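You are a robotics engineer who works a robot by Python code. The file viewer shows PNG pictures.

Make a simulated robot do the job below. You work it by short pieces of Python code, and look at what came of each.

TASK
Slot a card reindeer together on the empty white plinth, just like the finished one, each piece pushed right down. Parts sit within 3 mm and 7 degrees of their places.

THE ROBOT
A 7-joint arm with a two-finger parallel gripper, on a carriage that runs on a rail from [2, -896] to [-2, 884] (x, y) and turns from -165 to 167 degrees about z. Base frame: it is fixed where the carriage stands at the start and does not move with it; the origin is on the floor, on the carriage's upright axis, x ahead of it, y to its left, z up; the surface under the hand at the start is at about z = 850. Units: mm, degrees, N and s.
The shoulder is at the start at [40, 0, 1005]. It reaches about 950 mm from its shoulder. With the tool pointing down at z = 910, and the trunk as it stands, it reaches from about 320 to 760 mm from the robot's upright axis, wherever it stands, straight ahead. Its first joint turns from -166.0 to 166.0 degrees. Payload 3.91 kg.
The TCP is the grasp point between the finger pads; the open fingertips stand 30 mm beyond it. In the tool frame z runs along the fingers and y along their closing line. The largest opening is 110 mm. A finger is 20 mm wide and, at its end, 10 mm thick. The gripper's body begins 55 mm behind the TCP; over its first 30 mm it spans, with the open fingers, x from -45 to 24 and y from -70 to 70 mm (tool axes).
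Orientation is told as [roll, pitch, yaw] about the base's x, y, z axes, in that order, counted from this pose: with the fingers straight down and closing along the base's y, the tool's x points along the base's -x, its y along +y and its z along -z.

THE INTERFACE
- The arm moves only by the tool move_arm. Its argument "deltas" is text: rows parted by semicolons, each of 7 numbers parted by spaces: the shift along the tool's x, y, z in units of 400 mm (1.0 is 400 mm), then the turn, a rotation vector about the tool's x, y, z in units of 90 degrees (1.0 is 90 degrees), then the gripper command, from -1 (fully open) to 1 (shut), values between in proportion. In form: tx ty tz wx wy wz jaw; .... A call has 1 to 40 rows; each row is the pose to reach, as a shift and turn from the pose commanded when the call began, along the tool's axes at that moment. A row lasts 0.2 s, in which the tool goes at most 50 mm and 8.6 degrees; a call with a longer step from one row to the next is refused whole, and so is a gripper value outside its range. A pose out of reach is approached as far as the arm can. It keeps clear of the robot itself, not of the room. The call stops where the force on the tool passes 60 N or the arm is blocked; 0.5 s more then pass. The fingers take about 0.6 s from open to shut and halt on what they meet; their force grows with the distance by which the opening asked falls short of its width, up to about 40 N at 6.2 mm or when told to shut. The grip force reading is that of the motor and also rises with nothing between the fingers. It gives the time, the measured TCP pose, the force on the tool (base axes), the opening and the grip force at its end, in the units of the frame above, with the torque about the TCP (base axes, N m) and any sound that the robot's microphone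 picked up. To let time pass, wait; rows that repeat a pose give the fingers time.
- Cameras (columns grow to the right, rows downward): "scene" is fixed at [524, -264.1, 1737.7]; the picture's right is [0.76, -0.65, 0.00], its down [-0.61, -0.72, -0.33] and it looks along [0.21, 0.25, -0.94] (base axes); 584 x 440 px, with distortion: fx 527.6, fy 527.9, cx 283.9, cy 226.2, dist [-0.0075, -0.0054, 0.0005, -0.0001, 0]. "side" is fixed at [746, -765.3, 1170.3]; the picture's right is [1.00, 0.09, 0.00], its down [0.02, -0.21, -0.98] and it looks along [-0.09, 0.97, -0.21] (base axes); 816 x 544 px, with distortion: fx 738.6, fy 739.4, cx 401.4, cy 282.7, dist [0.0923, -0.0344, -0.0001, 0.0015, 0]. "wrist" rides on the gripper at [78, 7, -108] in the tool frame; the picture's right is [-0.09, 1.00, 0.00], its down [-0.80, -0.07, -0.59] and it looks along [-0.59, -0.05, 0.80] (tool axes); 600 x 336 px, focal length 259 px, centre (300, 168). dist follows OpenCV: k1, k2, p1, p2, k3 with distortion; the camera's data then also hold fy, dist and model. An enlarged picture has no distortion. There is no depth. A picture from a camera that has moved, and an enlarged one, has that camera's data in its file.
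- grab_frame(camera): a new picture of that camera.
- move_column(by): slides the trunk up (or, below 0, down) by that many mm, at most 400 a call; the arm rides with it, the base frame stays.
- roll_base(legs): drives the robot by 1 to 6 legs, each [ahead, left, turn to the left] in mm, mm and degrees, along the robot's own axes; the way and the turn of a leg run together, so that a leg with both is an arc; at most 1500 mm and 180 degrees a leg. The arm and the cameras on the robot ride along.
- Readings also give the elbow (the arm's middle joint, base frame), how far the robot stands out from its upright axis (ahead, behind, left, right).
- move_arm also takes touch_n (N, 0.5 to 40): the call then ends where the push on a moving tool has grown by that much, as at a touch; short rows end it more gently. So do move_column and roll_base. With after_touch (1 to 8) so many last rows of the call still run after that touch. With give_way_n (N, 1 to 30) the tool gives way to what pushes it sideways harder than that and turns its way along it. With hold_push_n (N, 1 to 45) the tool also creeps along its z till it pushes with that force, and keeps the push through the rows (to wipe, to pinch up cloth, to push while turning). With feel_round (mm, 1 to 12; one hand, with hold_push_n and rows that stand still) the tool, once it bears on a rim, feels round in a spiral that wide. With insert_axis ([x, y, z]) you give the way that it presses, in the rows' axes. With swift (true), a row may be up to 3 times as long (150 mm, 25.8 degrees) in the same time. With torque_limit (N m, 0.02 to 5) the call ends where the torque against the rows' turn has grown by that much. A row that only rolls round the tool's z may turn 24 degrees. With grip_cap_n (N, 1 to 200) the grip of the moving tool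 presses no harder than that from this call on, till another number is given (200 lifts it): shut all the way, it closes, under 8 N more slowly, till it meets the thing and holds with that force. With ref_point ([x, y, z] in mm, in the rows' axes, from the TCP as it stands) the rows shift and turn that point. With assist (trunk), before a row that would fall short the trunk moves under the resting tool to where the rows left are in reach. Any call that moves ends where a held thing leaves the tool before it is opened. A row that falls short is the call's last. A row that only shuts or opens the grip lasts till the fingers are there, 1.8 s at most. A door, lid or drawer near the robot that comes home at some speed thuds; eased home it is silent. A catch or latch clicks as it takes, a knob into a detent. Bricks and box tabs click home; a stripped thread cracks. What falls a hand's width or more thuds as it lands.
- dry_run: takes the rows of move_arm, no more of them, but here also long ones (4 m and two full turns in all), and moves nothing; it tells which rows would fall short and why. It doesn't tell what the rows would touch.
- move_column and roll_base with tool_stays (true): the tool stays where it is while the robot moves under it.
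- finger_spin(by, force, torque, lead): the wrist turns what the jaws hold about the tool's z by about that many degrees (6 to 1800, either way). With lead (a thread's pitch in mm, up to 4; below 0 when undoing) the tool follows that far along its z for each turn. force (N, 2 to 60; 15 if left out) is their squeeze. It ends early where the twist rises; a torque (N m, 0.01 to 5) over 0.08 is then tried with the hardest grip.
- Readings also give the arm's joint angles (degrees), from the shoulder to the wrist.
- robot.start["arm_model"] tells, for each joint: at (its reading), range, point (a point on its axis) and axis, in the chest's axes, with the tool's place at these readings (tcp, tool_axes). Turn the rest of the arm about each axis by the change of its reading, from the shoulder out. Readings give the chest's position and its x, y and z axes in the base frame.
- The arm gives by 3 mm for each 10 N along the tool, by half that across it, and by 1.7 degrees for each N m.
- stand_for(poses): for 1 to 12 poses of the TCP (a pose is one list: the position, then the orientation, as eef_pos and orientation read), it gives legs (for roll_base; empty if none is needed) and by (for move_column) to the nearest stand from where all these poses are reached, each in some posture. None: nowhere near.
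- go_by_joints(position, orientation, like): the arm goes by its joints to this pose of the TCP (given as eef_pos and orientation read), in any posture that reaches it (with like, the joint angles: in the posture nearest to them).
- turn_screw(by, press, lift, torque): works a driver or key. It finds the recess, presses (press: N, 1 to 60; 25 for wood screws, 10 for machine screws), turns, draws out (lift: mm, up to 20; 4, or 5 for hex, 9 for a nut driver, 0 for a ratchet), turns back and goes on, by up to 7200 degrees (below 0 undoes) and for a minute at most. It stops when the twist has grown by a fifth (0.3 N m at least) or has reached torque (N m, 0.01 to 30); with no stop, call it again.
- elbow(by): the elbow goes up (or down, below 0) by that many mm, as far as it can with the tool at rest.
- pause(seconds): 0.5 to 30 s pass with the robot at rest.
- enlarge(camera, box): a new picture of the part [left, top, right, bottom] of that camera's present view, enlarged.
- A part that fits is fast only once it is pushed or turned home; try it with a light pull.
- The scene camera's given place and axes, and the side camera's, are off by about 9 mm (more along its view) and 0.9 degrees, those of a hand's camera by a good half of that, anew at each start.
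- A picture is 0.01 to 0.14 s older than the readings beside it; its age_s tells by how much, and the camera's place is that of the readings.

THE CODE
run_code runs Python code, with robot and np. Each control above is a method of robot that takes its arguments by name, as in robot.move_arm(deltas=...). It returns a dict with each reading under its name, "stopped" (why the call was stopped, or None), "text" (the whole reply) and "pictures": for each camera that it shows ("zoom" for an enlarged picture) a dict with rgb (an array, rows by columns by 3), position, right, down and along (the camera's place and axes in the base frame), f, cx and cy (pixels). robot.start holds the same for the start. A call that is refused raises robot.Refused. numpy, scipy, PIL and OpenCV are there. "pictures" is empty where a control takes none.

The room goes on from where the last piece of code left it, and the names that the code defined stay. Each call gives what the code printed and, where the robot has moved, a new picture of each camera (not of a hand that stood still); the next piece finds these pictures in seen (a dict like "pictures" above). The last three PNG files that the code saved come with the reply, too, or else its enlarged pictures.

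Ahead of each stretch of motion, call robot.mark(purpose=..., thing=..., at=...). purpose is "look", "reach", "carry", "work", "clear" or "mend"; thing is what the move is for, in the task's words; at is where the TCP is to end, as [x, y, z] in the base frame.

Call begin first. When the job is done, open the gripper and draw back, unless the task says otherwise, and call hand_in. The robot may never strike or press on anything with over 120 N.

Request:
begin()

```text
The code runs in /workdir/runs/start0.
time: 0.0
eef_pos: [488.2, 55.0, 1184.4]
orientation: [0.0, 0.0, 0.0]
contact_force: [0.0, -0.3, 0.2]
wrist_torque: [0.01, -0.01, 0.04]
opening: 109.8
gripper_force: 0.2
joint angles: [-8.4, 8.0, -1.5, 85.8, 0.2, 86.2, 6.9]
elbow: [130.7, 13.8, 1375.6]
trunk travel left (down, up): [-450.0, 140.0]
robot x, y, heading: [-1.3, -0.9, -0.0]
stands out: [534.0, 209.0, 1095.0, 1106.0]
chest position: [-0.3, -0.3, 1004.9]
chest axes: [[1.0, 0.0, 0.0], [0.0, 1.0, 0.0], [0.0, 0.0, 1.0]]
at 0 s; pictures: scene, wrist, side
```

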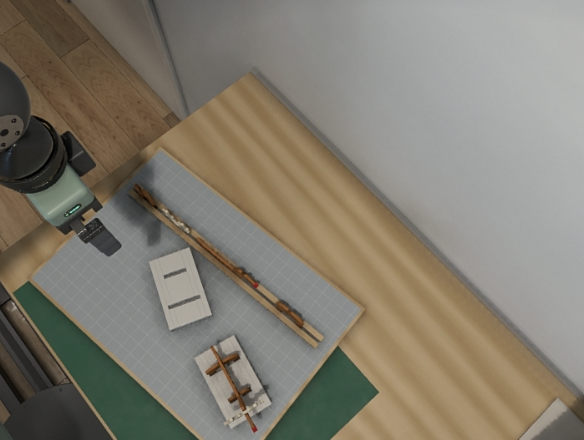

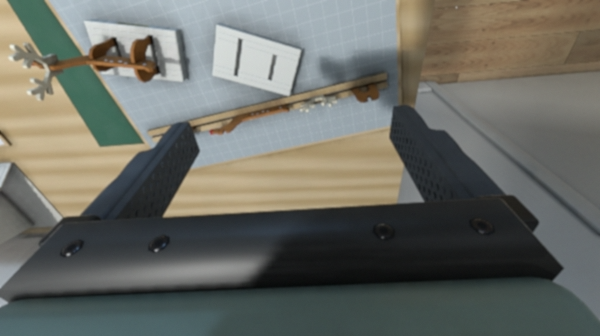

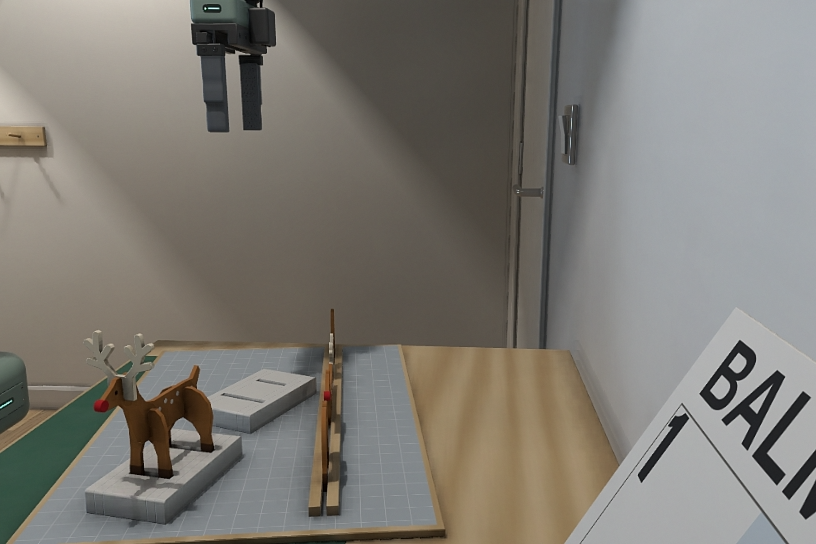

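```python
import numpy as np, cv2
from PIL import Image
print(robot.start.keys())
for k,v in robot.start['pictures'].items():
    print(k,{a:(b if a!='rgb' else b.shape) for a,b in v.items()})
print(robot.start['arm_model'])
def Z(cam,box,name):
    r=robot.enlarge(camera=cam,box=box)
    p=r['pictures']['zoom']
    Image.fromarray(p['rgb']).save(name)
    print(name,{a:(b if a!='rgb' else b.shape) for a,b in p.items()})
    return p
z1=Z('scene',[120,170,340,360],'a.png')
z2=Z('side',[70,310,270,530],'b.png')
z3=Z('wrist',[130,60,410,150],'c.png')
```

```text
dict_keys(['stopped', 'text', 'time', 'eef_pos', 'orientation', 'contact_force', 'wrist_torque', 'opening', 'gripper_force', 'joint angles', 'elbow', 'trunk travel left (down, up)', 'robot x, y, heading', 'stands out', 'chest position', 'chest axes', 'pictures', 'arm_model'])
scene {'position': array([ 524. , -264.1, 1737.7]), 'right': array([ 0.7612, -0.6485,  0.    ]), 'down': array([-0.6127, -0.7191, -0.328 ]), 'along': array([ 0.2127,  0.2497, -0.9447]), 'f': 527.6, 'cx': 283.9, 'cy': 226.2, 'fy': 527.9, 'dist': array([-0.0075, -0.0054,  0.0005, -0.0001,  0.    ]), 'model': 'radial', 'age_s': 0.125, 'rgb': (440, 584, 3)}
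wrist {'position': array([ 411. ,   62.8, 1292. ]), 'right': array([0.0891, 0.996 , 0.0014]), 'down': array([ 0.8003, -0.0724,  0.5952]), 'along': array([ 0.593 , -0.0519, -0.8035]), 'f': 259.4, 'cx': 300.0, 'cy': 168.0, 'age_s': 0.133, 'rgb': (336, 600, 3)}
side {'position': array([ 746. , -765.3, 1170.3]), 'right': array([0.9959, 0.0909, 0.    ]), 'down': array([ 0.0195, -0.2133, -0.9768]), 'along': array([-0.0888,  0.9727, -0.2142]), 'f': 738.6, 'cx': 401.4, 'cy': 282.7, 'fy': 739.4, 'dist': array([ 0.0923, -0.0344, -0.0001,  0.0015,  0.    ]), 'model': 'radial', 'age_s': 0.134, 'rgb': (544, 816, 3)}
{'at': [-8.38, 8.0, -1.46, 85.82, 0.2, 86.18, 6.92], 'range': [[-164.0, 164.0], [-84.0, 118.0], [-147.0, 147.0], [2.0, 147.0], [-164.0, 164.0], [-115.0, 115.0], [-172.0, 172.0]], 'point': [[40.0, 0.0, -160.0], [40.0, 0.0, 0.0], [55.7, 2.3, 112.9], [129.5, 12.2, 371.0], [246.1, 26.5, 401.1], [488.6, 55.9, 384.8], [488.6, 55.9, 314.8]], 'axis': [[0.0, 0.0, -1.0], [-0.1458, 0.9893, 0.0], [0.1377, 0.0203, 0.9903], [-0.1207, 0.9927, -0.0035], [0.9905, 0.1202, -0.0665], [-0.1205, 0.9927, 0.0], [0.0001, 0.0, -1.0]], 'slides': [False, False, False, False, False, False, False], 'tcp': [488.6, 55.9, 179.8], 'tool_axes': [[-1.0, 0.0, -0.0001], [0.0, 1.0, 0.0], [0.0001, 0.0, -1.0]]}
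a.png {'position': array([ 524. , -264.1, 1737.7]), 'right': array([ 0.7612, -0.6485,  0.    ]), 'down': array([-0.6127, -0.7191, -0.328 ]), 'along': array([ 0.2127,  0.2497, -0.9447]), 'f': 1229.0, 'cx': 417.6, 'cy': 131.0, 'age_s': 0.125, 'rgb': (443, 584, 3)}
b.png {'position': array([ 746. , -765.3, 1170.3]), 'right': array([0.9959, 0.0909, 0.    ]), 'down': array([ 0.0195, -0.2133, -0.9768]), 'along': array([-0.0888,  0.9727, -0.2142]), 'f': 1841.6, 'cx': 977.0, 'cy': -67.1, 'age_s': 0.134, 'rgb': (542, 816, 3)}
c.png {'position': array([ 411. ,   62.8, 1292. ]), 'right': array([0.0891, 0.996 , 0.0014]), 'down': array([ 0.8003, -0.0724,  0.5952]), 'along': array([ 0.593 , -0.0519, -0.8035]), 'f': 556.0, 'cx': 364.3, 'cy': 303.0, 'age_s': 0.133, 'rgb': (336, 600, 3)}
at 0 s; pictures: a.png, b.png, c.png
```

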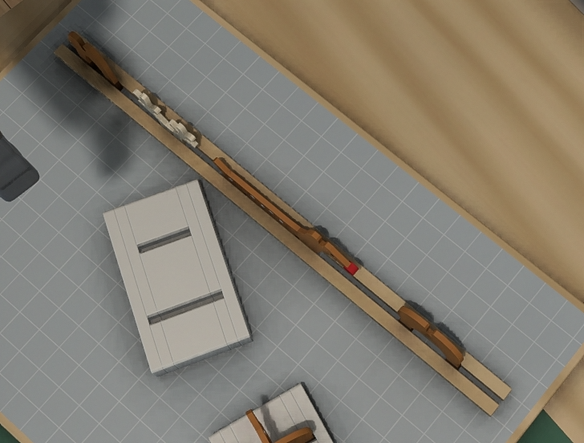

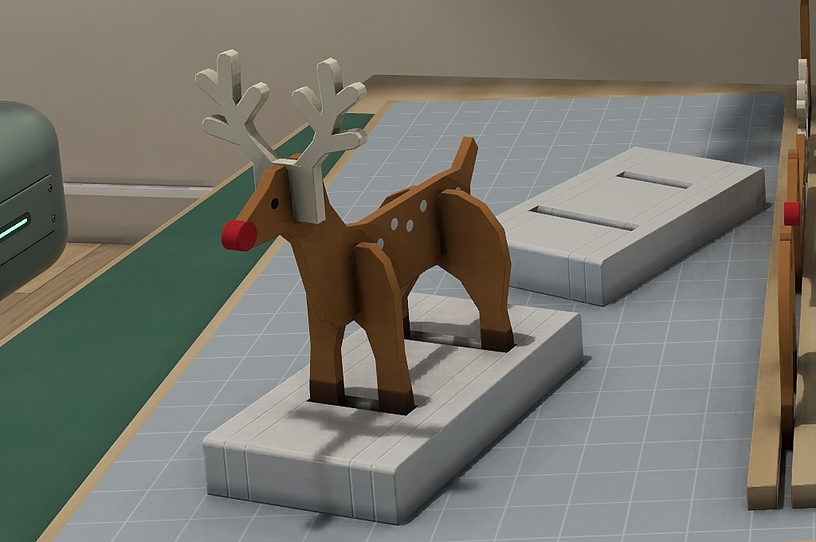

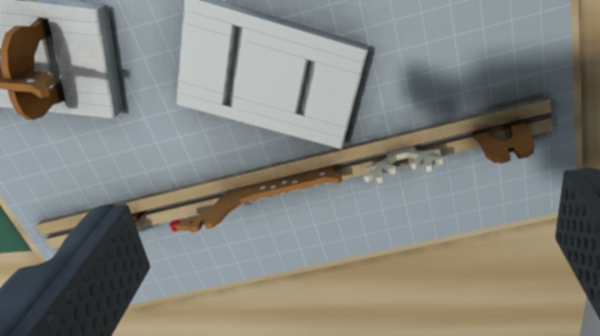

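```python
z4=Z('scene',[185,330,285,440],'a.png')
z5=Z('scene',[135,240,235,340],'b.png')
z6=Z('side',[200,300,370,440],'c.png')
```

```text
a.png {'position': array([ 524. , -264.1, 1737.7]), 'right': array([ 0.7612, -0.6485,  0.    ]), 'down': array([-0.6127, -0.7191, -0.328 ]), 'along': array([ 0.2127,  0.2497, -0.9447]), 'f': 2120.4, 'cx': 488.6, 'cy': -417.1, 'age_s': 0.125, 'rgb': (443, 584, 3)}
b.png {'position': array([ 524. , -264.1, 1737.7]), 'right': array([ 0.7612, -0.6485,  0.    ]), 'down': array([-0.6127, -0.7191, -0.328 ]), 'along': array([ 0.2127,  0.2497, -0.9447]), 'f': 2336.6, 'cx': 730.1, 'cy': -61.2, 'age_s': 0.125, 'rgb': (443, 584, 3)}
c.png {'position': array([ 746. , -765.3, 1170.3]), 'right': array([0.9959, 0.0909, 0.    ]), 'down': array([ 0.0195, -0.2133, -0.9768]), 'along': array([-0.0888,  0.9727, -0.2142]), 'f': 2873.2, 'cx': 858.5, 'cy': -67.0, 'age_s': 0.134, 'rgb': (542, 816, 3)}
at 0 s; pictures: a.png, b.png, c.png
```

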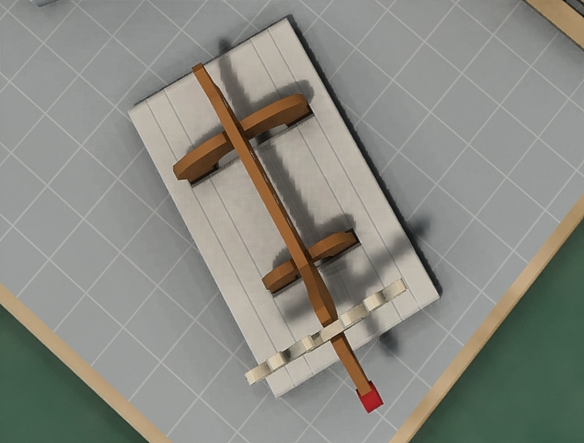

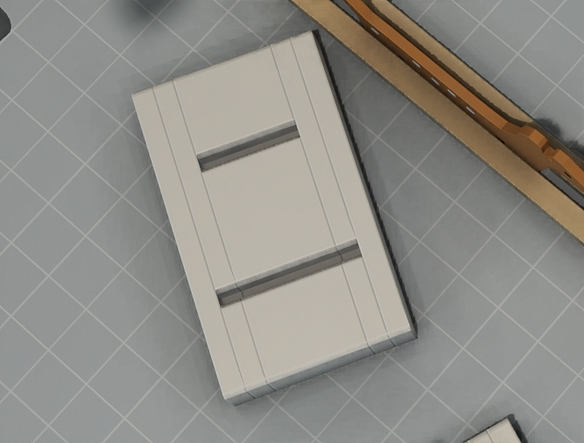

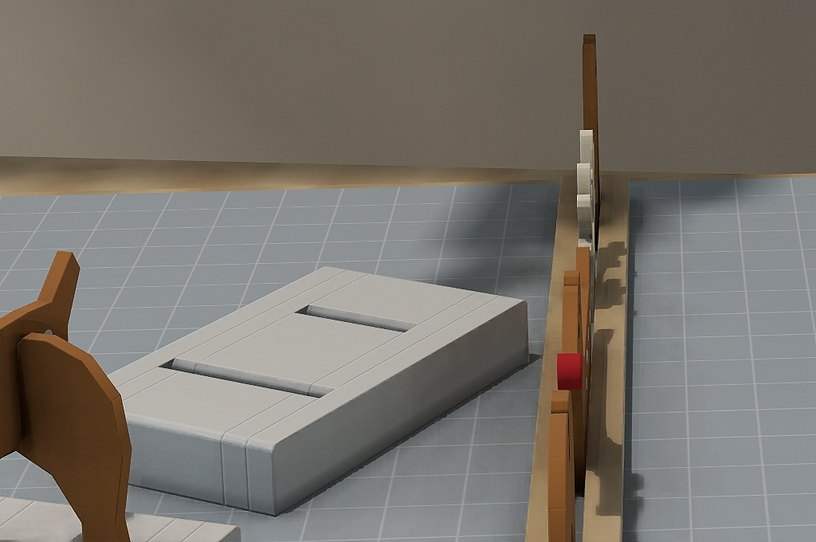

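```python
z7=Z('scene',[120,175,217,248],'a.png')
z8=Z('scene',[180,222,277,295],'b.png')
z9=Z('scene',[245,280,342,353],'c.png')
```

```text
a.png {'position': array([ 524. , -264.1, 1737.7]), 'right': array([ 0.7612, -0.6485,  0.    ]), 'down': array([-0.6127, -0.7191, -0.328 ]), 'along': array([ 0.2127,  0.2497, -0.9447]), 'f': 3171.9, 'cx': 986.0, 'cy': 309.8, 'age_s': 0.125, 'rgb': (443, 584, 3)}
b.png {'position': array([ 524. , -264.1, 1737.7]), 'right': array([ 0.7612, -0.6485,  0.    ]), 'down': array([-0.6127, -0.7191, -0.328 ]), 'along': array([ 0.2127,  0.2497, -0.9447]), 'f': 3177.3, 'cx': 625.7, 'cy': 26.7, 'age_s': 0.125, 'rgb': (443, 584, 3)}
c.png {'position': array([ 524. , -264.1, 1737.7]), 'right': array([ 0.7612, -0.6485,  0.    ]), 'down': array([-0.6127, -0.7191, -0.328 ]), 'along': array([ 0.2127,  0.2497, -0.9447]), 'f': 3177.3, 'cx': 234.0, 'cy': -322.2, 'age_s': 0.125, 'rgb': (443, 584, 3)}
at 0 s; pictures: a.png, b.png, c.png
```

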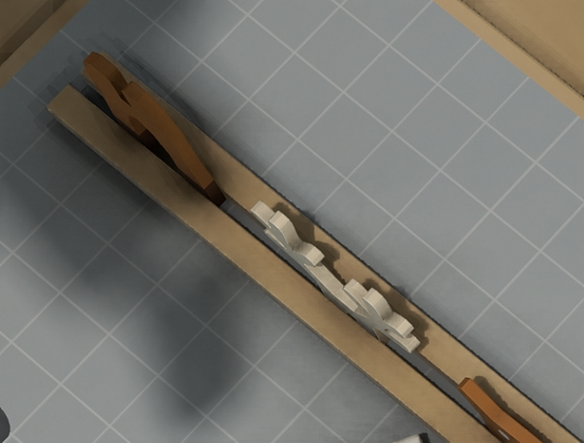

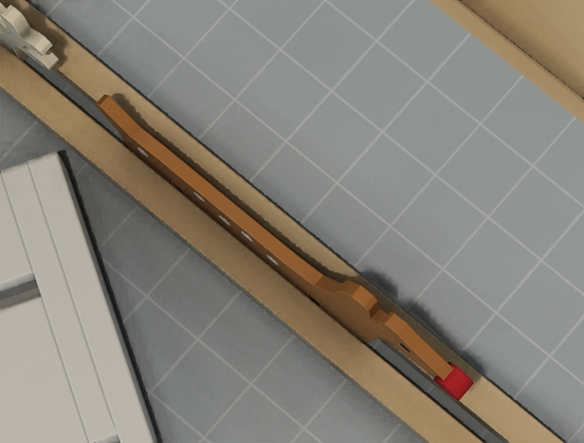

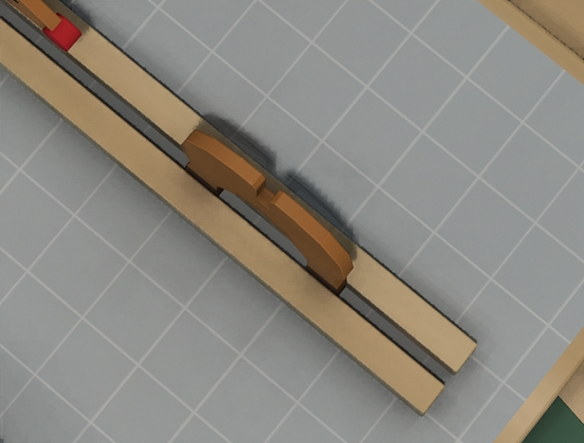

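```python
z10=Z('side',[70,325,206,416],'a.png')
z11=Z('side',[110,395,246,486],'b.png')
z12=Z('wrist',[0,10,200,122],'c.png')
```

```text
a.png {'position': array([ 746. , -765.3, 1170.3]), 'right': array([0.9959, 0.0909, 0.    ]), 'down': array([ 0.0195, -0.2133, -0.9768]), 'along': array([-0.0888,  0.9727, -0.2142]), 'f': 4424.7, 'cx': 1966.7, 'cy': -249.4, 'age_s': 0.134, 'rgb': (542, 816, 3)}
b.png {'position': array([ 746. , -765.3, 1170.3]), 'right': array([0.9959, 0.0909, 0.    ]), 'down': array([ 0.0195, -0.2133, -0.9768]), 'along': array([-0.0888,  0.9727, -0.2142]), 'f': 4424.7, 'cx': 1730.8, 'cy': -663.2, 'age_s': 0.134, 'rgb': (542, 816, 3)}
c.png {'position': array([ 411. ,   62.8, 1292. ]), 'right': array([0.0891, 0.996 , 0.0014]), 'down': array([ 0.8003, -0.0724,  0.5952]), 'along': array([ 0.593 , -0.0519, -0.8035]), 'f': 778.3, 'cx': 900.0, 'cy': 474.0, 'age_s': 0.133, 'rgb': (336, 600, 3)}
at 0 s; pictures: a.png, b.png, c.png
```

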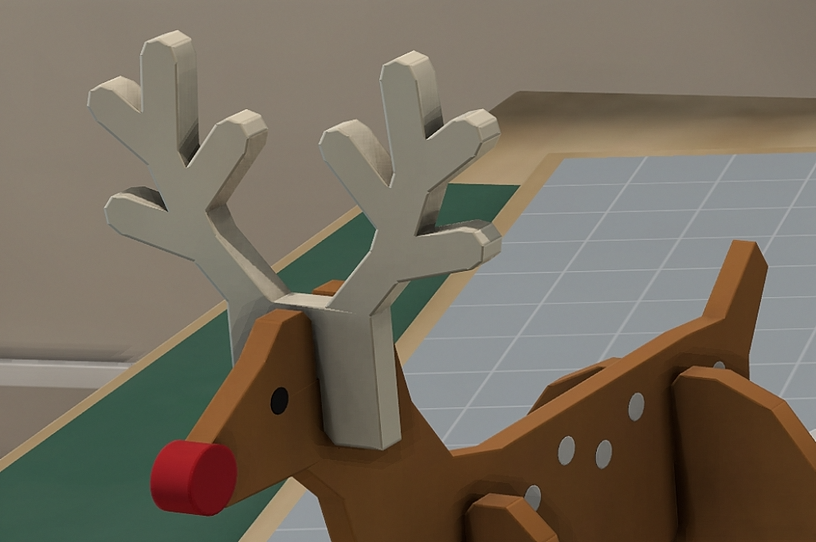

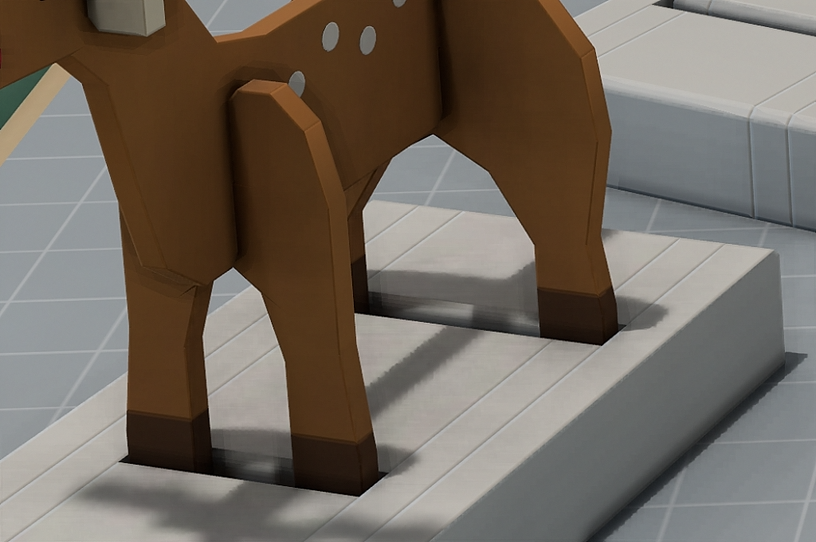

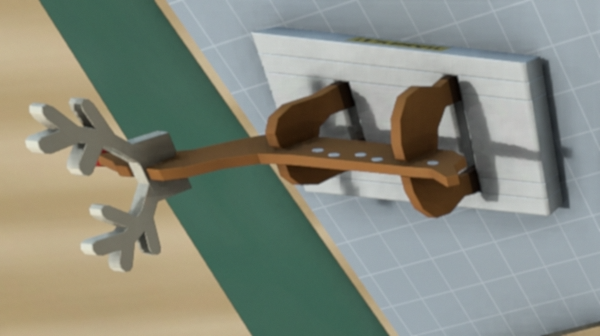

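```python
np.set_printoptions(precision=2,suppress=True,linewidth=160)
def Rm(p): return np.array([p['right'],p['down'],p['along']],float)
def ray(p,uv):
    u,v=uv
    x=(u-p['cx'])/p['f']; y=(v-p['cy'])/p.get('fy',p['f'])
    if 'dist' in p:
        pt=cv2.undistortPoints(np.array([[[x,y]]],float),np.eye(3),np.array(p['dist']))[0,0]; x,y=pt
    d=Rm(p).T@np.array([x,y,1.]); return np.array(p['position'],float),d/np.linalg.norm(d)
def onz(p,uv,z):
    o,d=ray(p,uv); return o+d*(z-o[2])/d[2]
def tri(obs):
    A=np.zeros((3,3));b=np.zeros(3);rs=[ray(p,uv) for p,uv in obs]
    for o,d in rs:
        M=np.eye(3)-np.outer(d,d);A+=M;b+=M@o
    X=np.linalg.solve(A,b)
    return X,[np.linalg.norm(np.cross(X-o,d)) for o,d in rs]
def proj(p,X):
    c=Rm(p)@(np.array(X,float)-p['position']); x,y=c[0]/c[2],c[1]/c[2]
    if 'dist' in p:
        k1,k2,p1,p2,k3=p['dist'];r2=x*x+y*y;s=1+k1*r2+k2*r2*r2+k3*r2**3
        x,y=x*s+2*p1*x*y+p2*(r2+2*x*x),y*s+p1*(r2+2*y*y)+2*p2*x*y
    return np.array([p['cx']+p['f']*x,p['cy']+p.get('fy',p['f'])*y])
print('plinth corners')
print(tri([(z5,(132,95)),(z6,(325,267))]))
print(tri([(z5,(314,31)),(z6,(527,299)),(z3,(345,148))]))
print(tri([(z5,(412,329)),(z6,(273,447)),(z3,(177,103))]))
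print('slots')
print(tri([(z5,(196,156)),(z6,(309,305))]))
print(tri([(z5,(299,136)),(z6,(407,332))]))
print(tri([(z5,(216,291)),(z6,(174,359))]))
print(tri([(z5,(361,256)),(z6,(321,397))]))
print('front leg top',tri([(z7,(92,57)),(z6,(589,35))]))
print('nose',tri([(z8,(457,380)),(z6,(570,356))]))
print('model nose',tri([(z4,(371,399)),(z10,(194,445))]))
print('model tail',tri([(z4,(198,67)),(z10,(745,240))]))
print('rack end',tri([(z9,(424,414)),(z2,(748,487))]),tri([(z9,(445,383)),(z2,(778,487))]))
```

```text
plinth corners
(array([503.99,  62.79, 878.67]), [np.float64(0.5501639826094766), np.float64(0.5501639826094991)])
(array([570.8 ,  36.48, 879.07]), [np.float64(1.483989666388737), np.float64(2.6734859651052143), np.float64(3.886049996156209)])
(array([527.48, -80.08, 879.64]), [np.float64(3.776385789939708), np.float64(2.8250049785281988), np.float64(6.136036845571259)])
slots
(array([508.65,  27.73, 878.93]), [np.float64(0.7584853742295037), np.float64(0.7584853742296185)])
(array([542.94,   8.9 , 878.5 ]), [np.float64(0.8240489547932892), np.float64(0.8240489547933946)])
(array([483.41, -18.66, 878.72]), [np.float64(0.14514945318214686), np.float64(0.145149453182264)])
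(array([532.39, -42.94, 878.58]), [np.float64(0.34958905630807025), np.float64(0.34958905630804665)])
front leg top (array([567.09, 168.76, 926.91]), [np.float64(1.6659137550350884), np.float64(1.6659137550350462)])
nose (array([611.71, -92.23, 911.79]), [np.float64(0.039145109475577505), np.float64(0.03914510947555476)])
model nose (array([ 475.49, -258.35,  964.14]), [np.float64(1.4821152610562158), np.float64(1.4821152610562403)])
model tail (array([ 498.51, -129.62,  948.81]), [np.float64(1.202962336992098), np.float64(1.2029623369921407)])
rack end (array([ 622.61, -226.47,  865.38]), [np.float64(0.7737633886006423), np.float64(0.7737633886006512)]) (array([ 632.24, -224.02,  864.56]), [np.float64(0.9957049365597115), np.float64(0.995704936559712)])
at 0 s; pictures: none, as the robot has not moved
```

```python
g1=Z('side',[165,48,301,139],'a.png')
g2=Z('scene',[50,190,147,263],'b.png')
g3=Z('wrist',[150,90,450,258],'c.png')
for X in [[478.2,0.1,1154.4],[498.2,0.1,1154.4],[478.2,109.9,1154.4],[498.2,109.9,1154.4]]:
    print(proj(g1,X),proj(g2,X),proj(g3,X))
```

```text
a.png {'position': array([ 746. , -765.3, 1170.3]), 'right': array([1.  , 0.09, 0.  ]), 'down': array([ 0.02, -0.21, -0.98]), 'along': array([-0.09,  0.97, -0.21]), 'f': 4436.8, 'cx': 1409.4, 'cy': 1394.4, 'age_s': 0.134, 'rgb': (542, 816, 3)}
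b.png {'position': array([ 524. , -264.1, 1737.7]), 'right': array([ 0.76, -0.65,  0.  ]), 'down': array([-0.61, -0.72, -0.33]), 'along': array([ 0.21,  0.25, -0.94]), 'f': 3163.7, 'cx': 1405.0, 'cy': 219.8, 'age_s': 0.125, 'rgb': (443, 584, 3)}
c.png {'position': array([ 411. ,   62.8, 1292. ]), 'right': array([0.09, 1.  , 0.  ]), 'down': array([ 0.8 , -0.07,  0.6 ]), 'along': array([ 0.59, -0.05, -0.8 ]), 'f': 518.9, 'cx': 300.0, 'cy': 156.0, 'age_s': 0.133, 'rgb': (336, 600, 3)}
[276.03 515.02] [330.78 372.95] [108.69  76.38]
[388.19 515.24] [417.01 308.49] [127.98 132.26]
[464.22 503.64] [ 22.25 -27.24] [484.83  45.43]
[563.11 503.81] [106.84 -86.27] [476.9 105.6]
at 0 s; pictures: a.png, b.png, c.png
```

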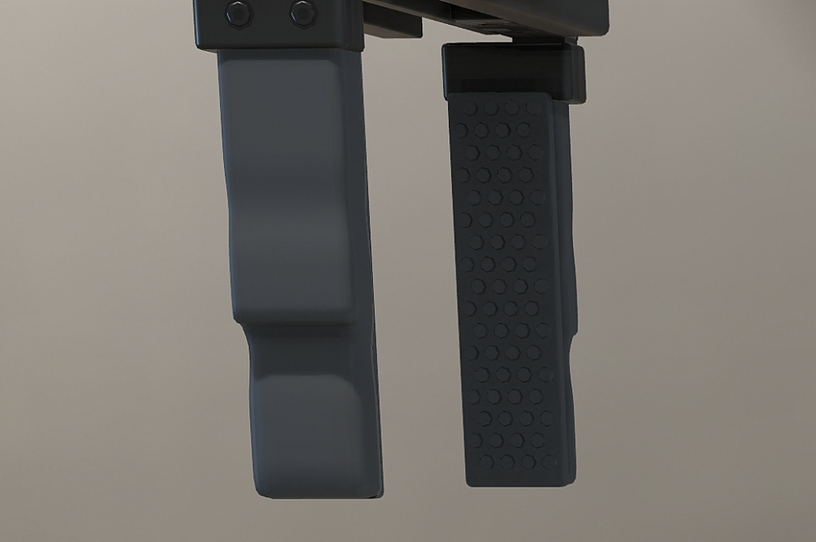

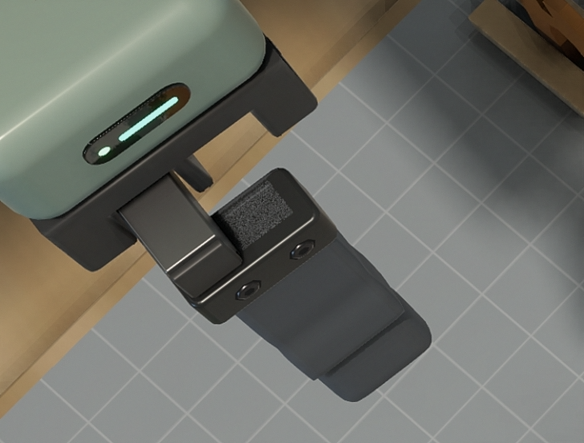

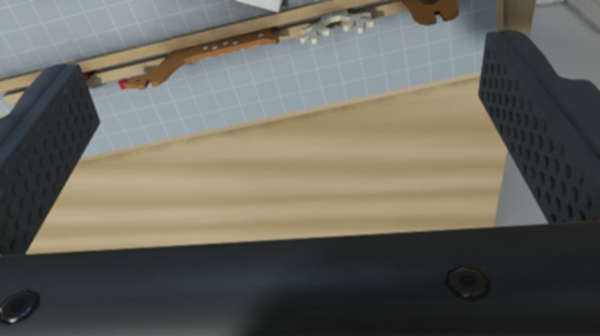

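```python
import time
SZ={'scene':(584,440),'side':(816,544),'wrist':(600,336)}
def mosaic(cam,box,zoom):
    W,H=SZ[cam]; base=robot.start['pictures'][cam]
    tw,th=W/zoom,H/zoom
    l,t,r,b=box
    nx=max(1,int(np.ceil((r-l)/(tw*0.9)))); ny=max(1,int(np.ceil((b-t)/(th*0.9))))
    tiles=[]
    for j in range(ny):
        for i in range(nx):
            cxp=l+(r-l)*(i+.5)/nx; cyp=t+(b-t)*(j+.5)/ny
            x0=int(round(min(max(cxp-tw/2,0),W-tw))); y0=int(round(min(max(cyp-th/2,0),H-th)))
            tiles.append(robot.enlarge(camera=cam,box=[x0,y0,min(W,x0+int(np.ceil(tw))),min(H,y0+int(np.ceil(th)))])['pictures']['zoom'])
    f0=base['f']; f=f0*zoom
    cx=(base['cx']-l)*zoom; cy=(base['cy']-t)*zoom
    Wo,Ho=int((r-l)*zoom),int((b-t)*zoom)
    acc=np.zeros((Ho,Wo,3),np.float32); wt=np.zeros((Ho,Wo),np.float32)
    for p in tiles:
        s=p['f']/f; h,w=p['rgb'].shape[:2]
        # out index -> tile index
        M=np.array([[s,0,(0.5-cx)*s+p['cx']-0.5],[0,s,(0.5-cy)*s+p['cy']-0.5]])
        wx=np.minimum(np.arange(w)+.5,w-np.arange(w)-.5); wy=np.minimum(np.arange(h)+.5,h-np.arange(h)-.5)
        ww=np.clip(np.minimum(wx[None],wy[:,None])/20,0,1).astype(np.float32)
        im=cv2.warpAffine(p['rgb'].astype(np.float32),M,(Wo,Ho),flags=cv2.INTER_CUBIC|cv2.WARP_INVERSE_MAP,borderMode=cv2.BORDER_REPLICATE)
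        w2=cv2.warpAffine(ww,M,(Wo,Ho),flags=cv2.INTER_LINEAR|cv2.WARP_INVERSE_MAP)
        acc+=im*w2[...,None]; wt+=w2
    out=np.clip(acc/np.maximum(wt,1e-6)[...,None],0,255).astype(np.uint8)
    p=tiles[0]
    return dict(rgb=out,f=f,cx=cx,cy=cy,position=np.array(p['position']),right=np.array(p['right']),down=np.array(p['down']),along=np.array(p['along']),cam=cam)
def save(p,name): Image.fromarray(p['rgb'] if isinstance(p,dict) else p).save(name)
t0=time.time()
S0=mosaic('scene',[20,140,380,440],4); print(time.time()-t0)
D0=mosaic('side',[0,300,460,544],4); print(time.time()-t0)
W0=mosaic('wrist',[0,0,440,190],4); print(time.time()-t0)
save(S0,'a.png');save(D0,'b.png');save(W0,'c.png')
```

```text
13.55277419090271
23.256139516830444
33.36735486984253
at 0 s; pictures: a.png, b.png, c.png
```

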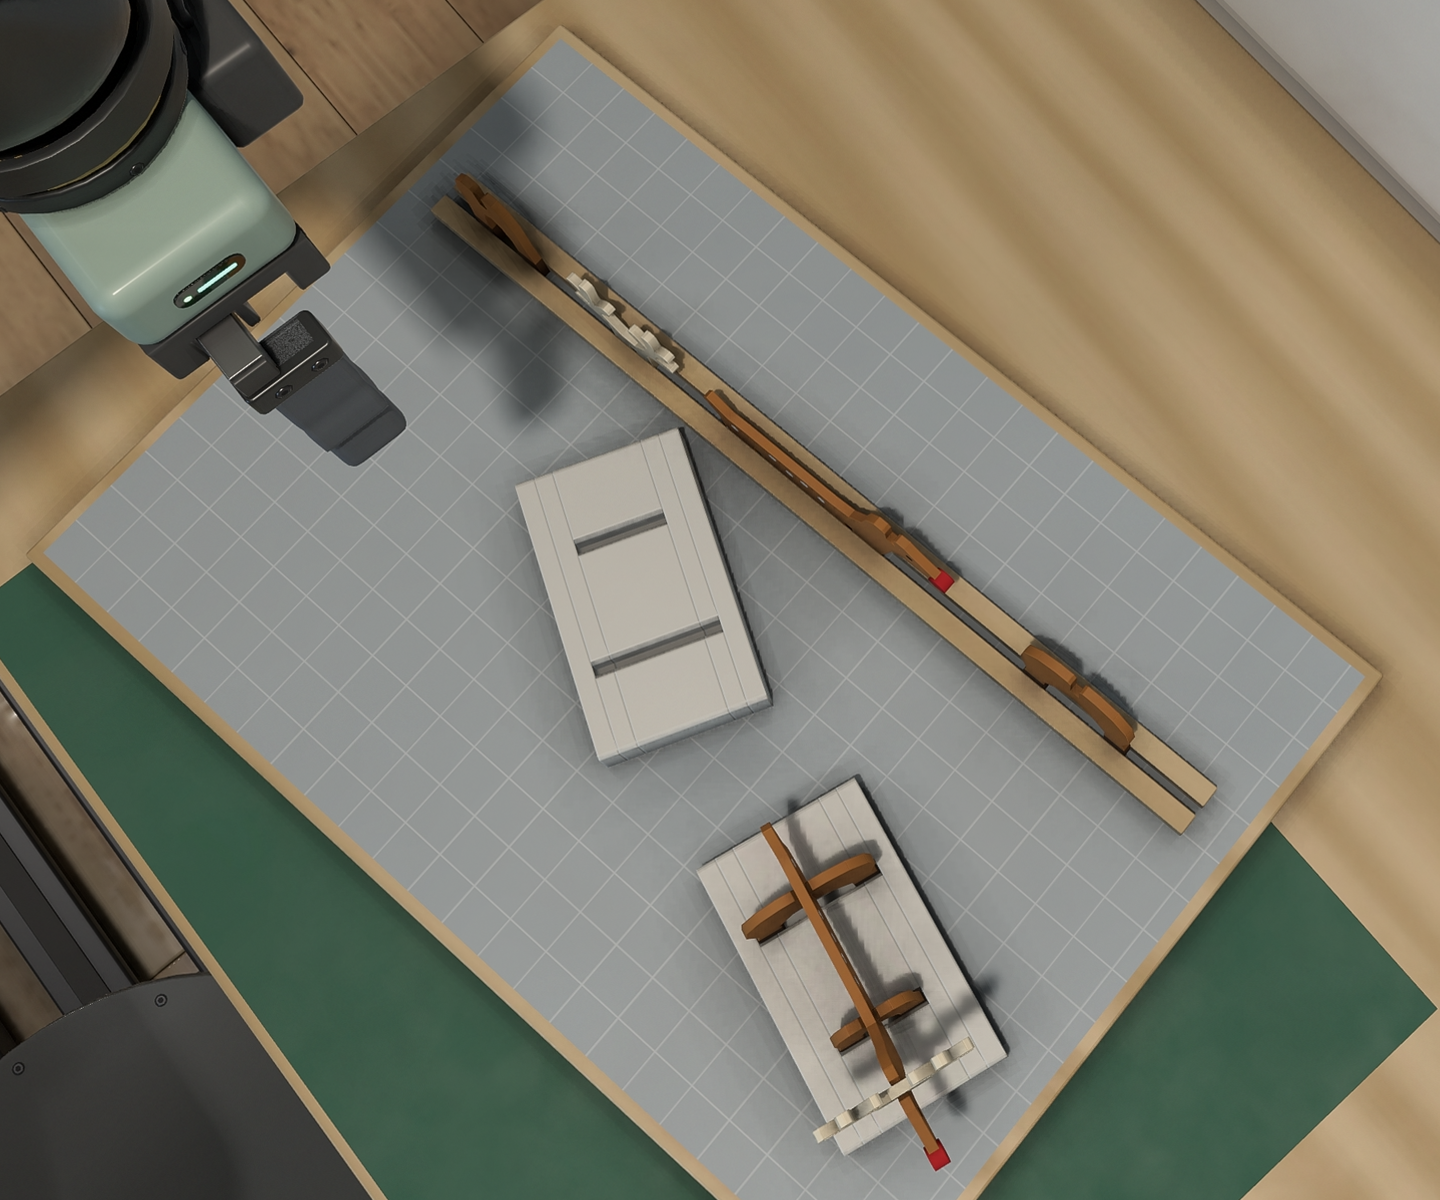

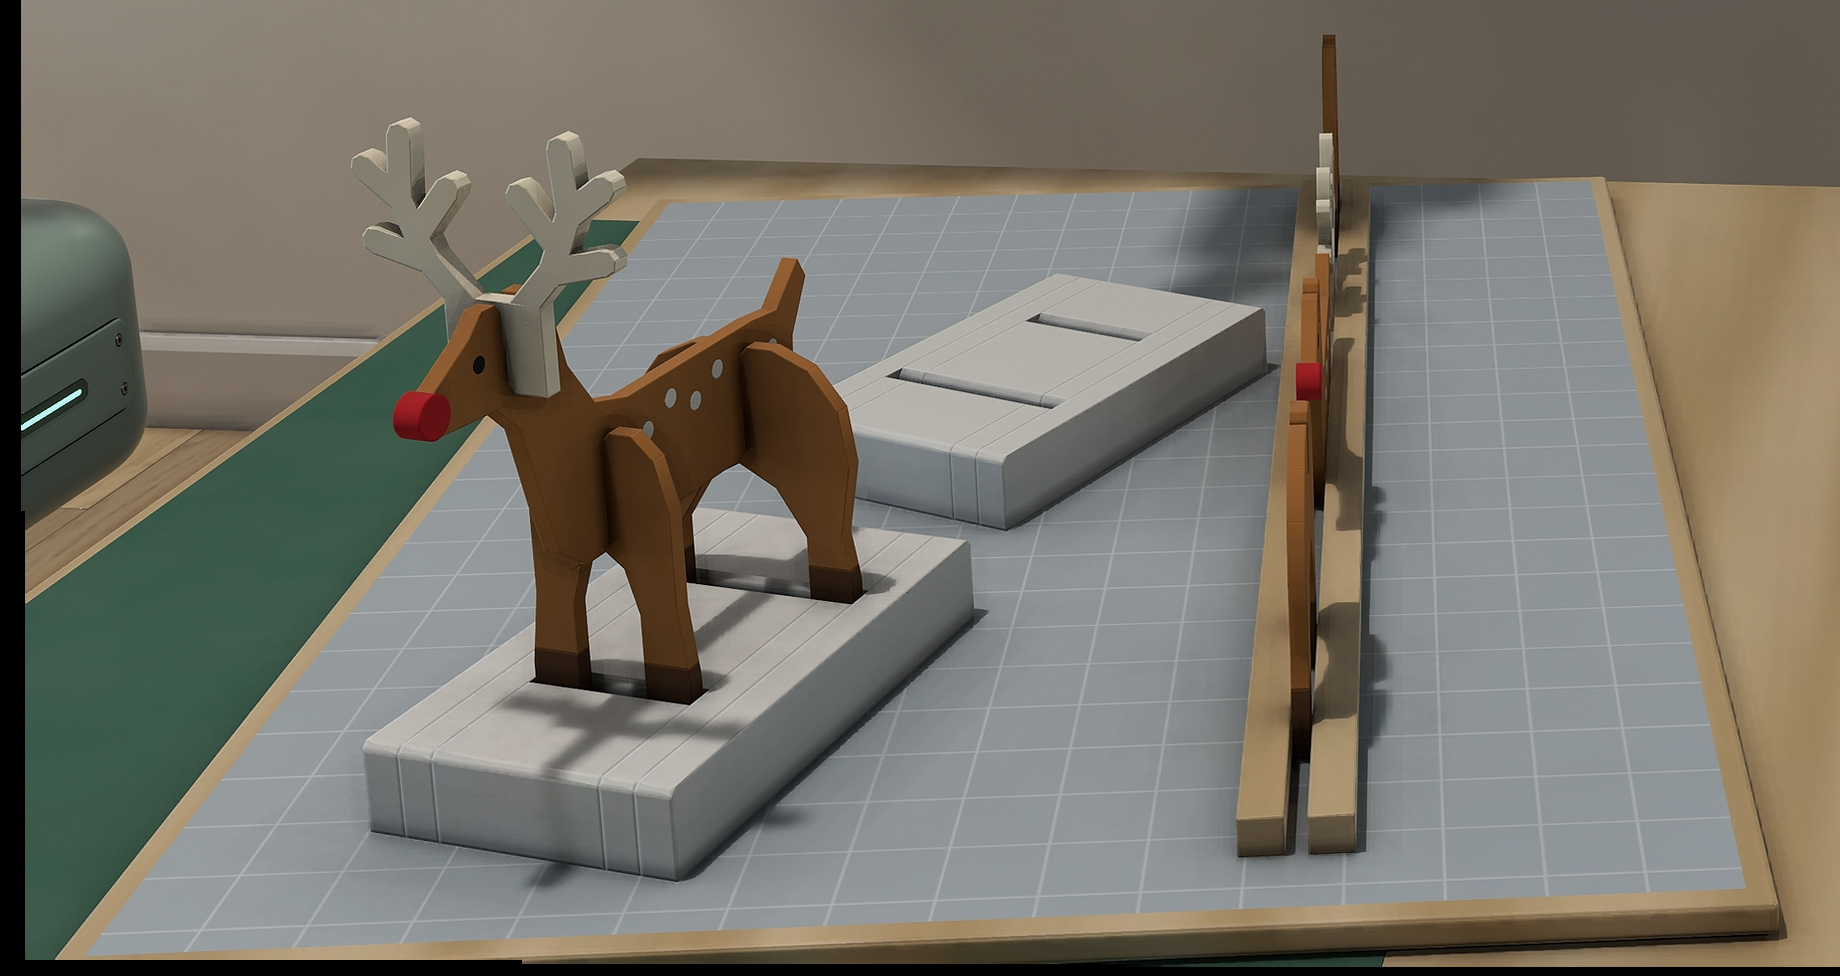

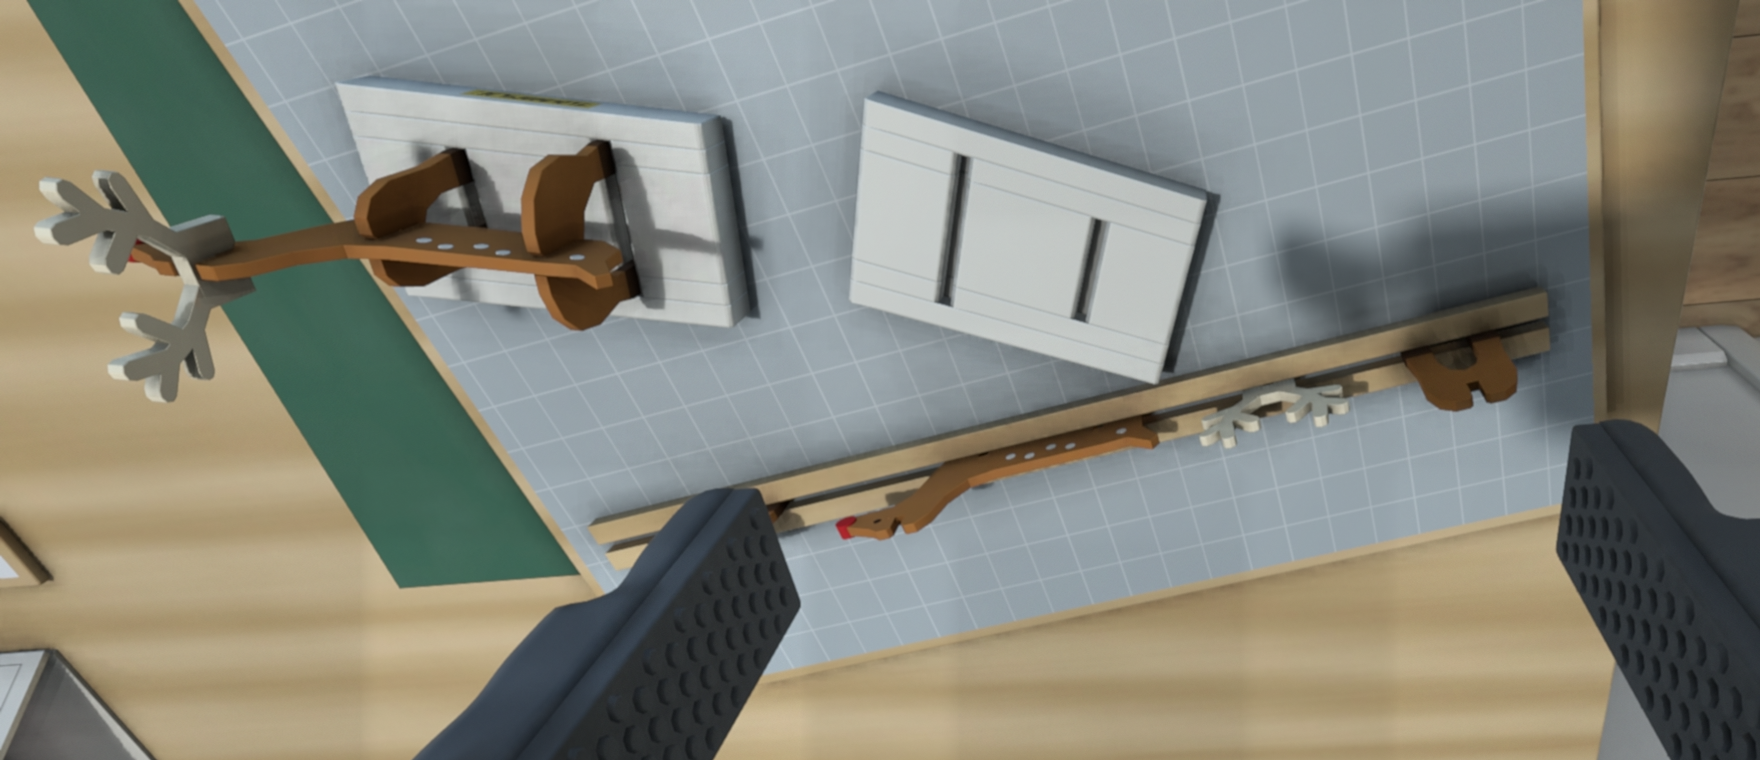

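```python
A=tri([(S0,(44,553)),(D0,(667,202))]);B=tri([(S0,(561,38)),(D0,(1594,182))]);C=tri([(S0,(1365,678)),(D0,(1746,887))])
print(A,B,C)
A,B,C=A[0],B[0],C[0]
print(np.linalg.norm(B-A),np.linalg.norm(C-B),onz(D0,(87,955),857))
def ortho(p,O,ex,ey,xr,yr,s=4):
    xs=xr[0]+(np.arange(int((xr[1]-xr[0])*s))+.5)/s; ys=yr[1]-(np.arange(int((yr[1]-yr[0])*s))+.5)/s
    X=np.array(O,float)[None,None]+xs[None,:,None]*np.array(ex,float)+ys[:,None,None]*np.array(ey,float)
    c=(X-p['position'])@Rm(p).T
    u=p['cx']+p['f']*c[...,0]/c[...,2]-.5; v=p['cy']+p['f']*c[...,1]/c[...,2]-.5
    return cv2.remap(p['rgb'],u.astype(np.float32),v.astype(np.float32),cv2.INTER_CUBIC)
ex=(B-A);ex[2]=0;ex/=np.linalg.norm(ex);ey=np.cross([0,0,1],ex);print(ex,np.degrees(np.arctan2(ex[1],ex[0])))
O=A.copy()
ims=[ortho(p,O,ex,ey,(-20,320),(-500,20),1.8) for p in (S0,D0,W0)]
save(np.hstack(ims),'a.png')
```

```text
(array([334.12, 175.75, 860.77]), [np.float64(1.0411267441751617), np.float64(1.0411267441751302)]) (array([647.86, 232.9 , 858.53]), [np.float64(2.961457004030463), np.float64(2.9614570040305113)]) (array([ 725.23, -227.76,  856.35]), [np.float64(0.04316297244638119), np.float64(0.04316297244638687)])
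318.90429575833343 467.1236498525963 [ 409.4  -282.43  857.  ]
[0.98 0.18 0.  ] 10.323643596346567
at 0 s; pictures: a.png
```

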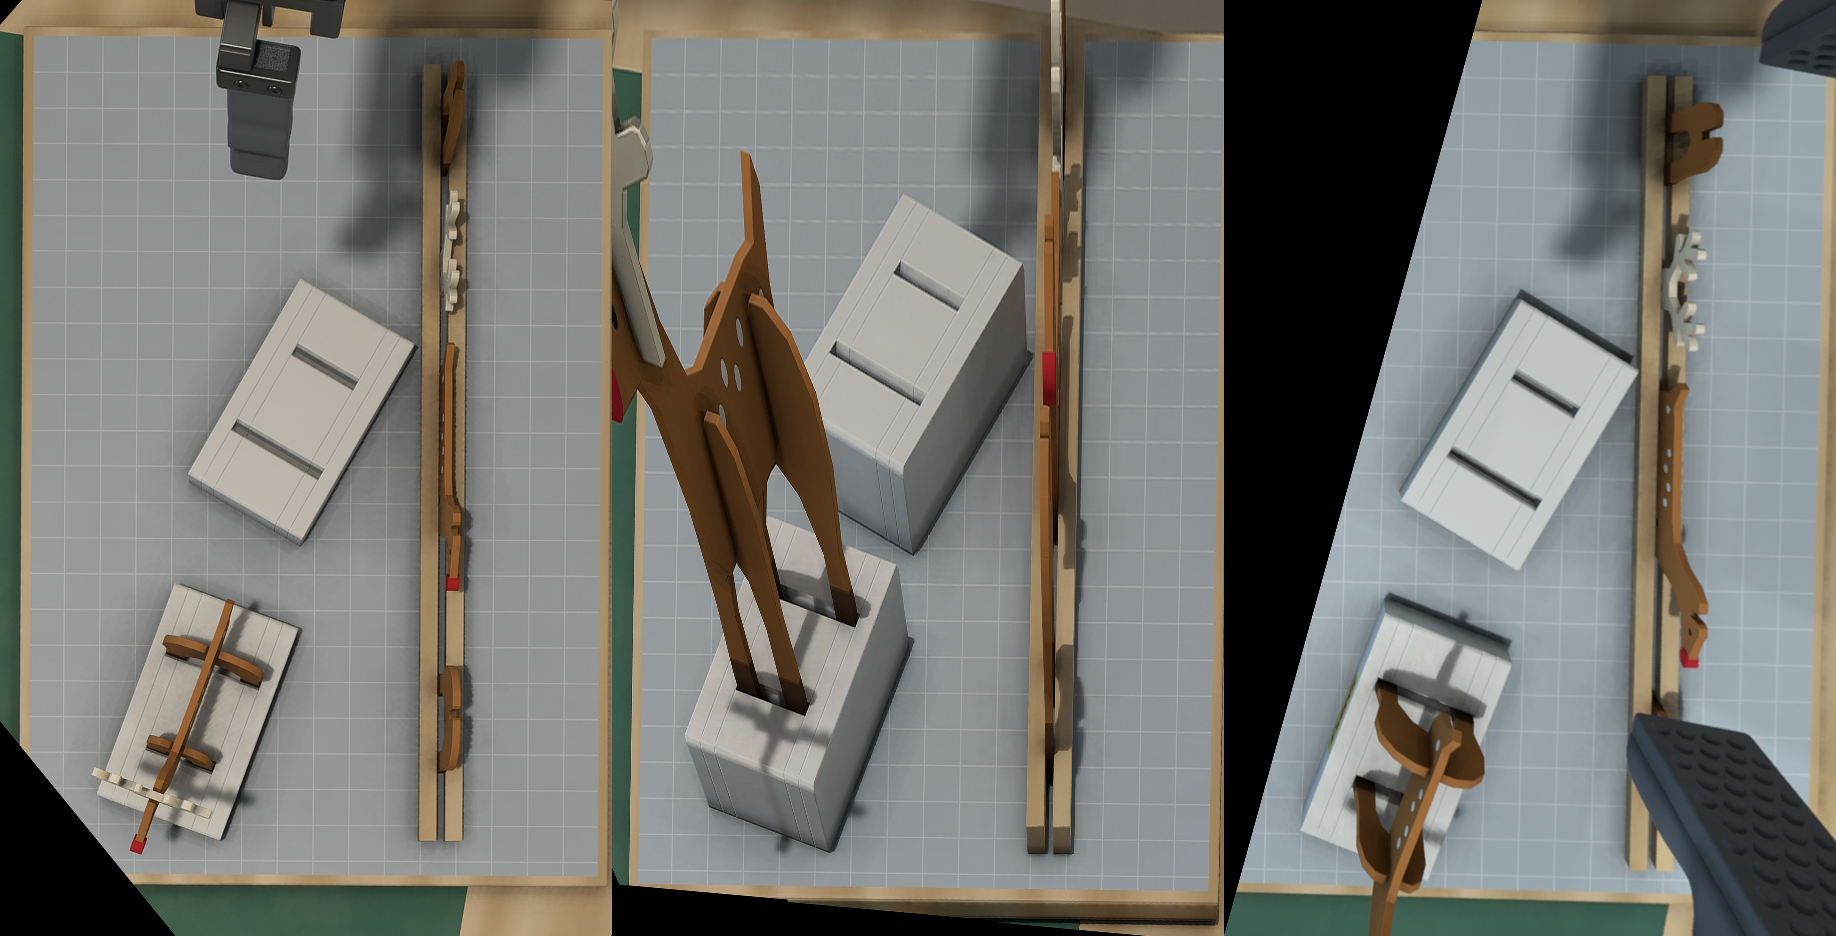

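```python
from scipy.optimize import least_squares
from scipy.spatial.transform import Rotation as Rot
from scipy.ndimage import map_coordinates, gaussian_filter1d
def orth(R):
    U,_,Vt=np.linalg.svd(R); return U@Vt
def withpose(p,R,c):
    q=dict(p); q['right'],q['down'],q['along']=R[0],R[1],R[2]; q['position']=np.array(c,float); return q
def projv(p,X):
    c=(np.asarray(X,float)-p['position'])@Rm(p).T
    return np.stack([p['cx']+p['f']*c[...,0]/c[...,2],p['cy']+p['f']*c[...,1]/c[...,2]],-1)
def backz(p,uv,z=0):
    uv=np.asarray(uv,float)
    d=np.concatenate([(uv-[p['cx'],p['cy']])/p['f'],np.ones(uv.shape[:-1]+(1,))],-1)@Rm(p)
    return p['position']+d*((z-p['position'][2])/d[...,2:3])
def grid_obs(p,rng=3.0,thr=2.0):
    # p: pose in mat frame
    g=p['rgb'].astype(np.float32); gray=g.mean(2); H,W=gray.shape
    obs=[]
    t=np.arange(-rng-2,rng+2.01,0.1); a=np.linspace(-6,6,25)
    for ax in (0,1):
        for i in range(1,16 if ax==0 else 24):
            for j in range(0,23 if ax==0 else 15):
                if ax==0: c=np.array([20*i,-20*j-10,0.]); n=np.array([1,0,0.]); d=np.array([0,1,0.])
                else: c=np.array([20*j+10,-20*i,0.]); n=np.array([0,1,0.]); d=np.array([1,0,0.])
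                if (c-p['position'])@p['along']<30: continue
                X=c+t[:,None,None]*n+a[None,:,None]*d
                uv=projv(p,X)-.5
                if uv.min()<1 or uv[...,0].max()>W-2 or uv[...,1].max()>H-2: continue
                co=[uv[...,1],uv[...,0]]
                v=map_coordinates(gray,co,order=1)
                r_=map_coordinates(g[...,0],co,order=1); b_=map_coordinates(g[...,2],co,order=1)
                if (r_-b_).max()>8 or v.min()<50 or v.std(1).max()>8: continue
                pr=v.mean(1); s=gaussian_filter1d(pr,3)-gaussian_filter1d(pr,12)
                k=20+np.argmax(s[20:-20])
                if s[k]<thr or k in(20,len(s)-21): continue
                if abs(pr[k-15]-pr[k+15])>max(3,s[k]): continue
                off=t[k]+0.1*0.5*(s[k-1]-s[k+1])/(s[k-1]-2*s[k]+s[k+1])
                obs.append((ax,c[ax],*projv(p,c+off*n)))
    return np.array(obs)
def grid_res(p,obs):
    X=backz(p,obs[:,2:4]); ax=obs[:,0].astype(int)
    return X[np.arange(len(obs)),ax]-obs[:,1]
def fit_grid(p,its=(5,2,1),verbose=True):
    for rng in its:
        obs=grid_obs(p,rng); R0=orth(Rm(p)); c0=p['position'].copy()
        mk=lambda x: withpose(p,R0@Rot.from_rotvec(x[:3]/500).as_matrix(),c0+x[3:])
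        s=least_squares(lambda x:grid_res(mk(x),obs),np.zeros(6),loss='cauchy',f_scale=0.15*rng)
        p=mk(s.x); r=grid_res(p,obs)
        if verbose: print(len(obs),'med',np.median(abs(r)).round(3),'inl',(abs(r)<.3).mean().round(2),s.x)
    p['obs']=obs[abs(r)<.4]
    return p
def toframe(p,O,Rf): # Rf columns = frame axes in base
    return withpose(p,orth(Rm(p))@Rf,Rf.T@(p['position']-O))
Rf0=np.array([ex,ey,[0,0,1]]).T; O0=A-1.7*ex+0*ey; O0[2]=859
Sm=fit_grid(toframe(S0,O0,Rf0),(7,4,2,1))
for uv in [(44,553),(561,38),(1365,678)]: print(backz(Sm,uv))
```

```text
379 med 0.016 inl 0.99 [ 1.72 -0.49 -2.89  5.03  1.03  4.86]
396 med 0.016 inl 0.99 [-0.06  0.   -0.   -0.   -0.09 -0.04]
410 med 0.013 inl 0.99 [-0.07  0.03 -0.   -0.05 -0.12 -0.01]
417 med 0.01 inl 0.94 [-0.08 -0.01 -0.    0.02 -0.14 -0.01]
[ 1.49 -0.07  0.  ]
[319.65   0.34   0.  ]
[ 318.83 -467.9     0.  ]
at 0 s; pictures: none, as the robot has not moved
```

```python
def pnp(p,X,uv):
    R0=orth(Rm(p)); c0=p['position'].copy()
    mk=lambda x: withpose(p,R0@Rot.from_rotvec(x[:3]/500).as_matrix(),c0+x[3:])
    s=least_squares(lambda x:(projv(mk(x),X)-uv).ravel(),np.zeros(6))
    print('pnp',s.x,s.fun); return mk(s.x)
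Dm=pnp(toframe(D0,O0,Rf0),np.array([[1.2,0,0],[319.2,0,0],[319.2,-468,0],[1.2,-468,0]]),np.array([(667,202),(1594,182),(1746,887),(87,955)]))
Dm=fit_grid(Dm,(4,3,2,1.5,1.5))
Sm=fit_grid(Sm,(1.5,1.5))
for uv in [(667,202),(1594,182),(1746,887),(87,955)]: print(backz(Dm,uv))
P=[tri([(Sm,a),(Dm,b)]) for a,b in [((515,487),(1057,273)),((680,428),(1264,307)),((770,697),(1004,461)),((1183,835),(1237,820)),((697,871),(690,508)),((858,776),(968,541)),((1005,1055),(672,797)),((843,1155),(364,750))]]
for x in P: print(x)
```

```text
pnp [ 1.24 -1.35 -9.07 16.25  5.59  0.15] [ 2.95  0.78 -3.27 -1.01  1.03  0.62 -0.85 -0.48]
316 med 0.012 inl 0.98 [ 0.13 -0.25 -0.12  0.64  0.83  0.11]
320 med 0.012 inl 0.98 [-0.  0.  0. -0. -0. -0.]
323 med 0.012 inl 0.97 [-0.01 -0.    0.   -0.   -0.   -0.01]
324 med 0.011 inl 0.97 [-0.   -0.    0.    0.   -0.   -0.01]
324 med 0.011 inl 0.97 [-0.  0. -0.  0. -0.  0.]
412 med 0.012 inl 0.98 [ 0.04  0.01  0.   -0.02  0.07  0.  ]
412 med 0.012 inl 0.97 [-0. -0. -0.  0. -0. -0.]
[0.23 1.62 0.  ]
[320.47  -1.08   0.  ]
[ 319.36 -467.11    0.  ]
[   1.71 -467.33    0.  ]
(array([ 149.97, -142.29,   19.95]), [np.float64(0.05507527967515881), np.float64(0.05507527967515479)])
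(array([ 213.3 , -178.45,   20.42]), [np.float64(0.21867894674408803), np.float64(0.2186789467440636)])
(array([ 152.49, -284.84,   19.33]), [np.float64(0.3144107132289852), np.float64(0.3144107132290683)])
(array([ 218.57, -449.31,    8.87]), [np.float64(0.0951438165822893), np.float64(0.095143816582284)])
(array([  81.37, -309.37,   19.86]), [np.float64(1.4133901447278436), np.float64(1.4133901447278099)])
(array([ 150.86, -333.89,   19.79]), [np.float64(0.8822823763881603), np.float64(0.88228237638816)])
(array([ 107.75, -448.24,   18.  ]), [np.float64(0.05123375897280938), np.float64(0.05123375897285725)])
(array([  40.36, -423.77,   17.9 ]), [np.float64(0.002920156020146587), np.float64(0.0029201560201798926)])
at 0 s; pictures: none, as the robot has not moved
```

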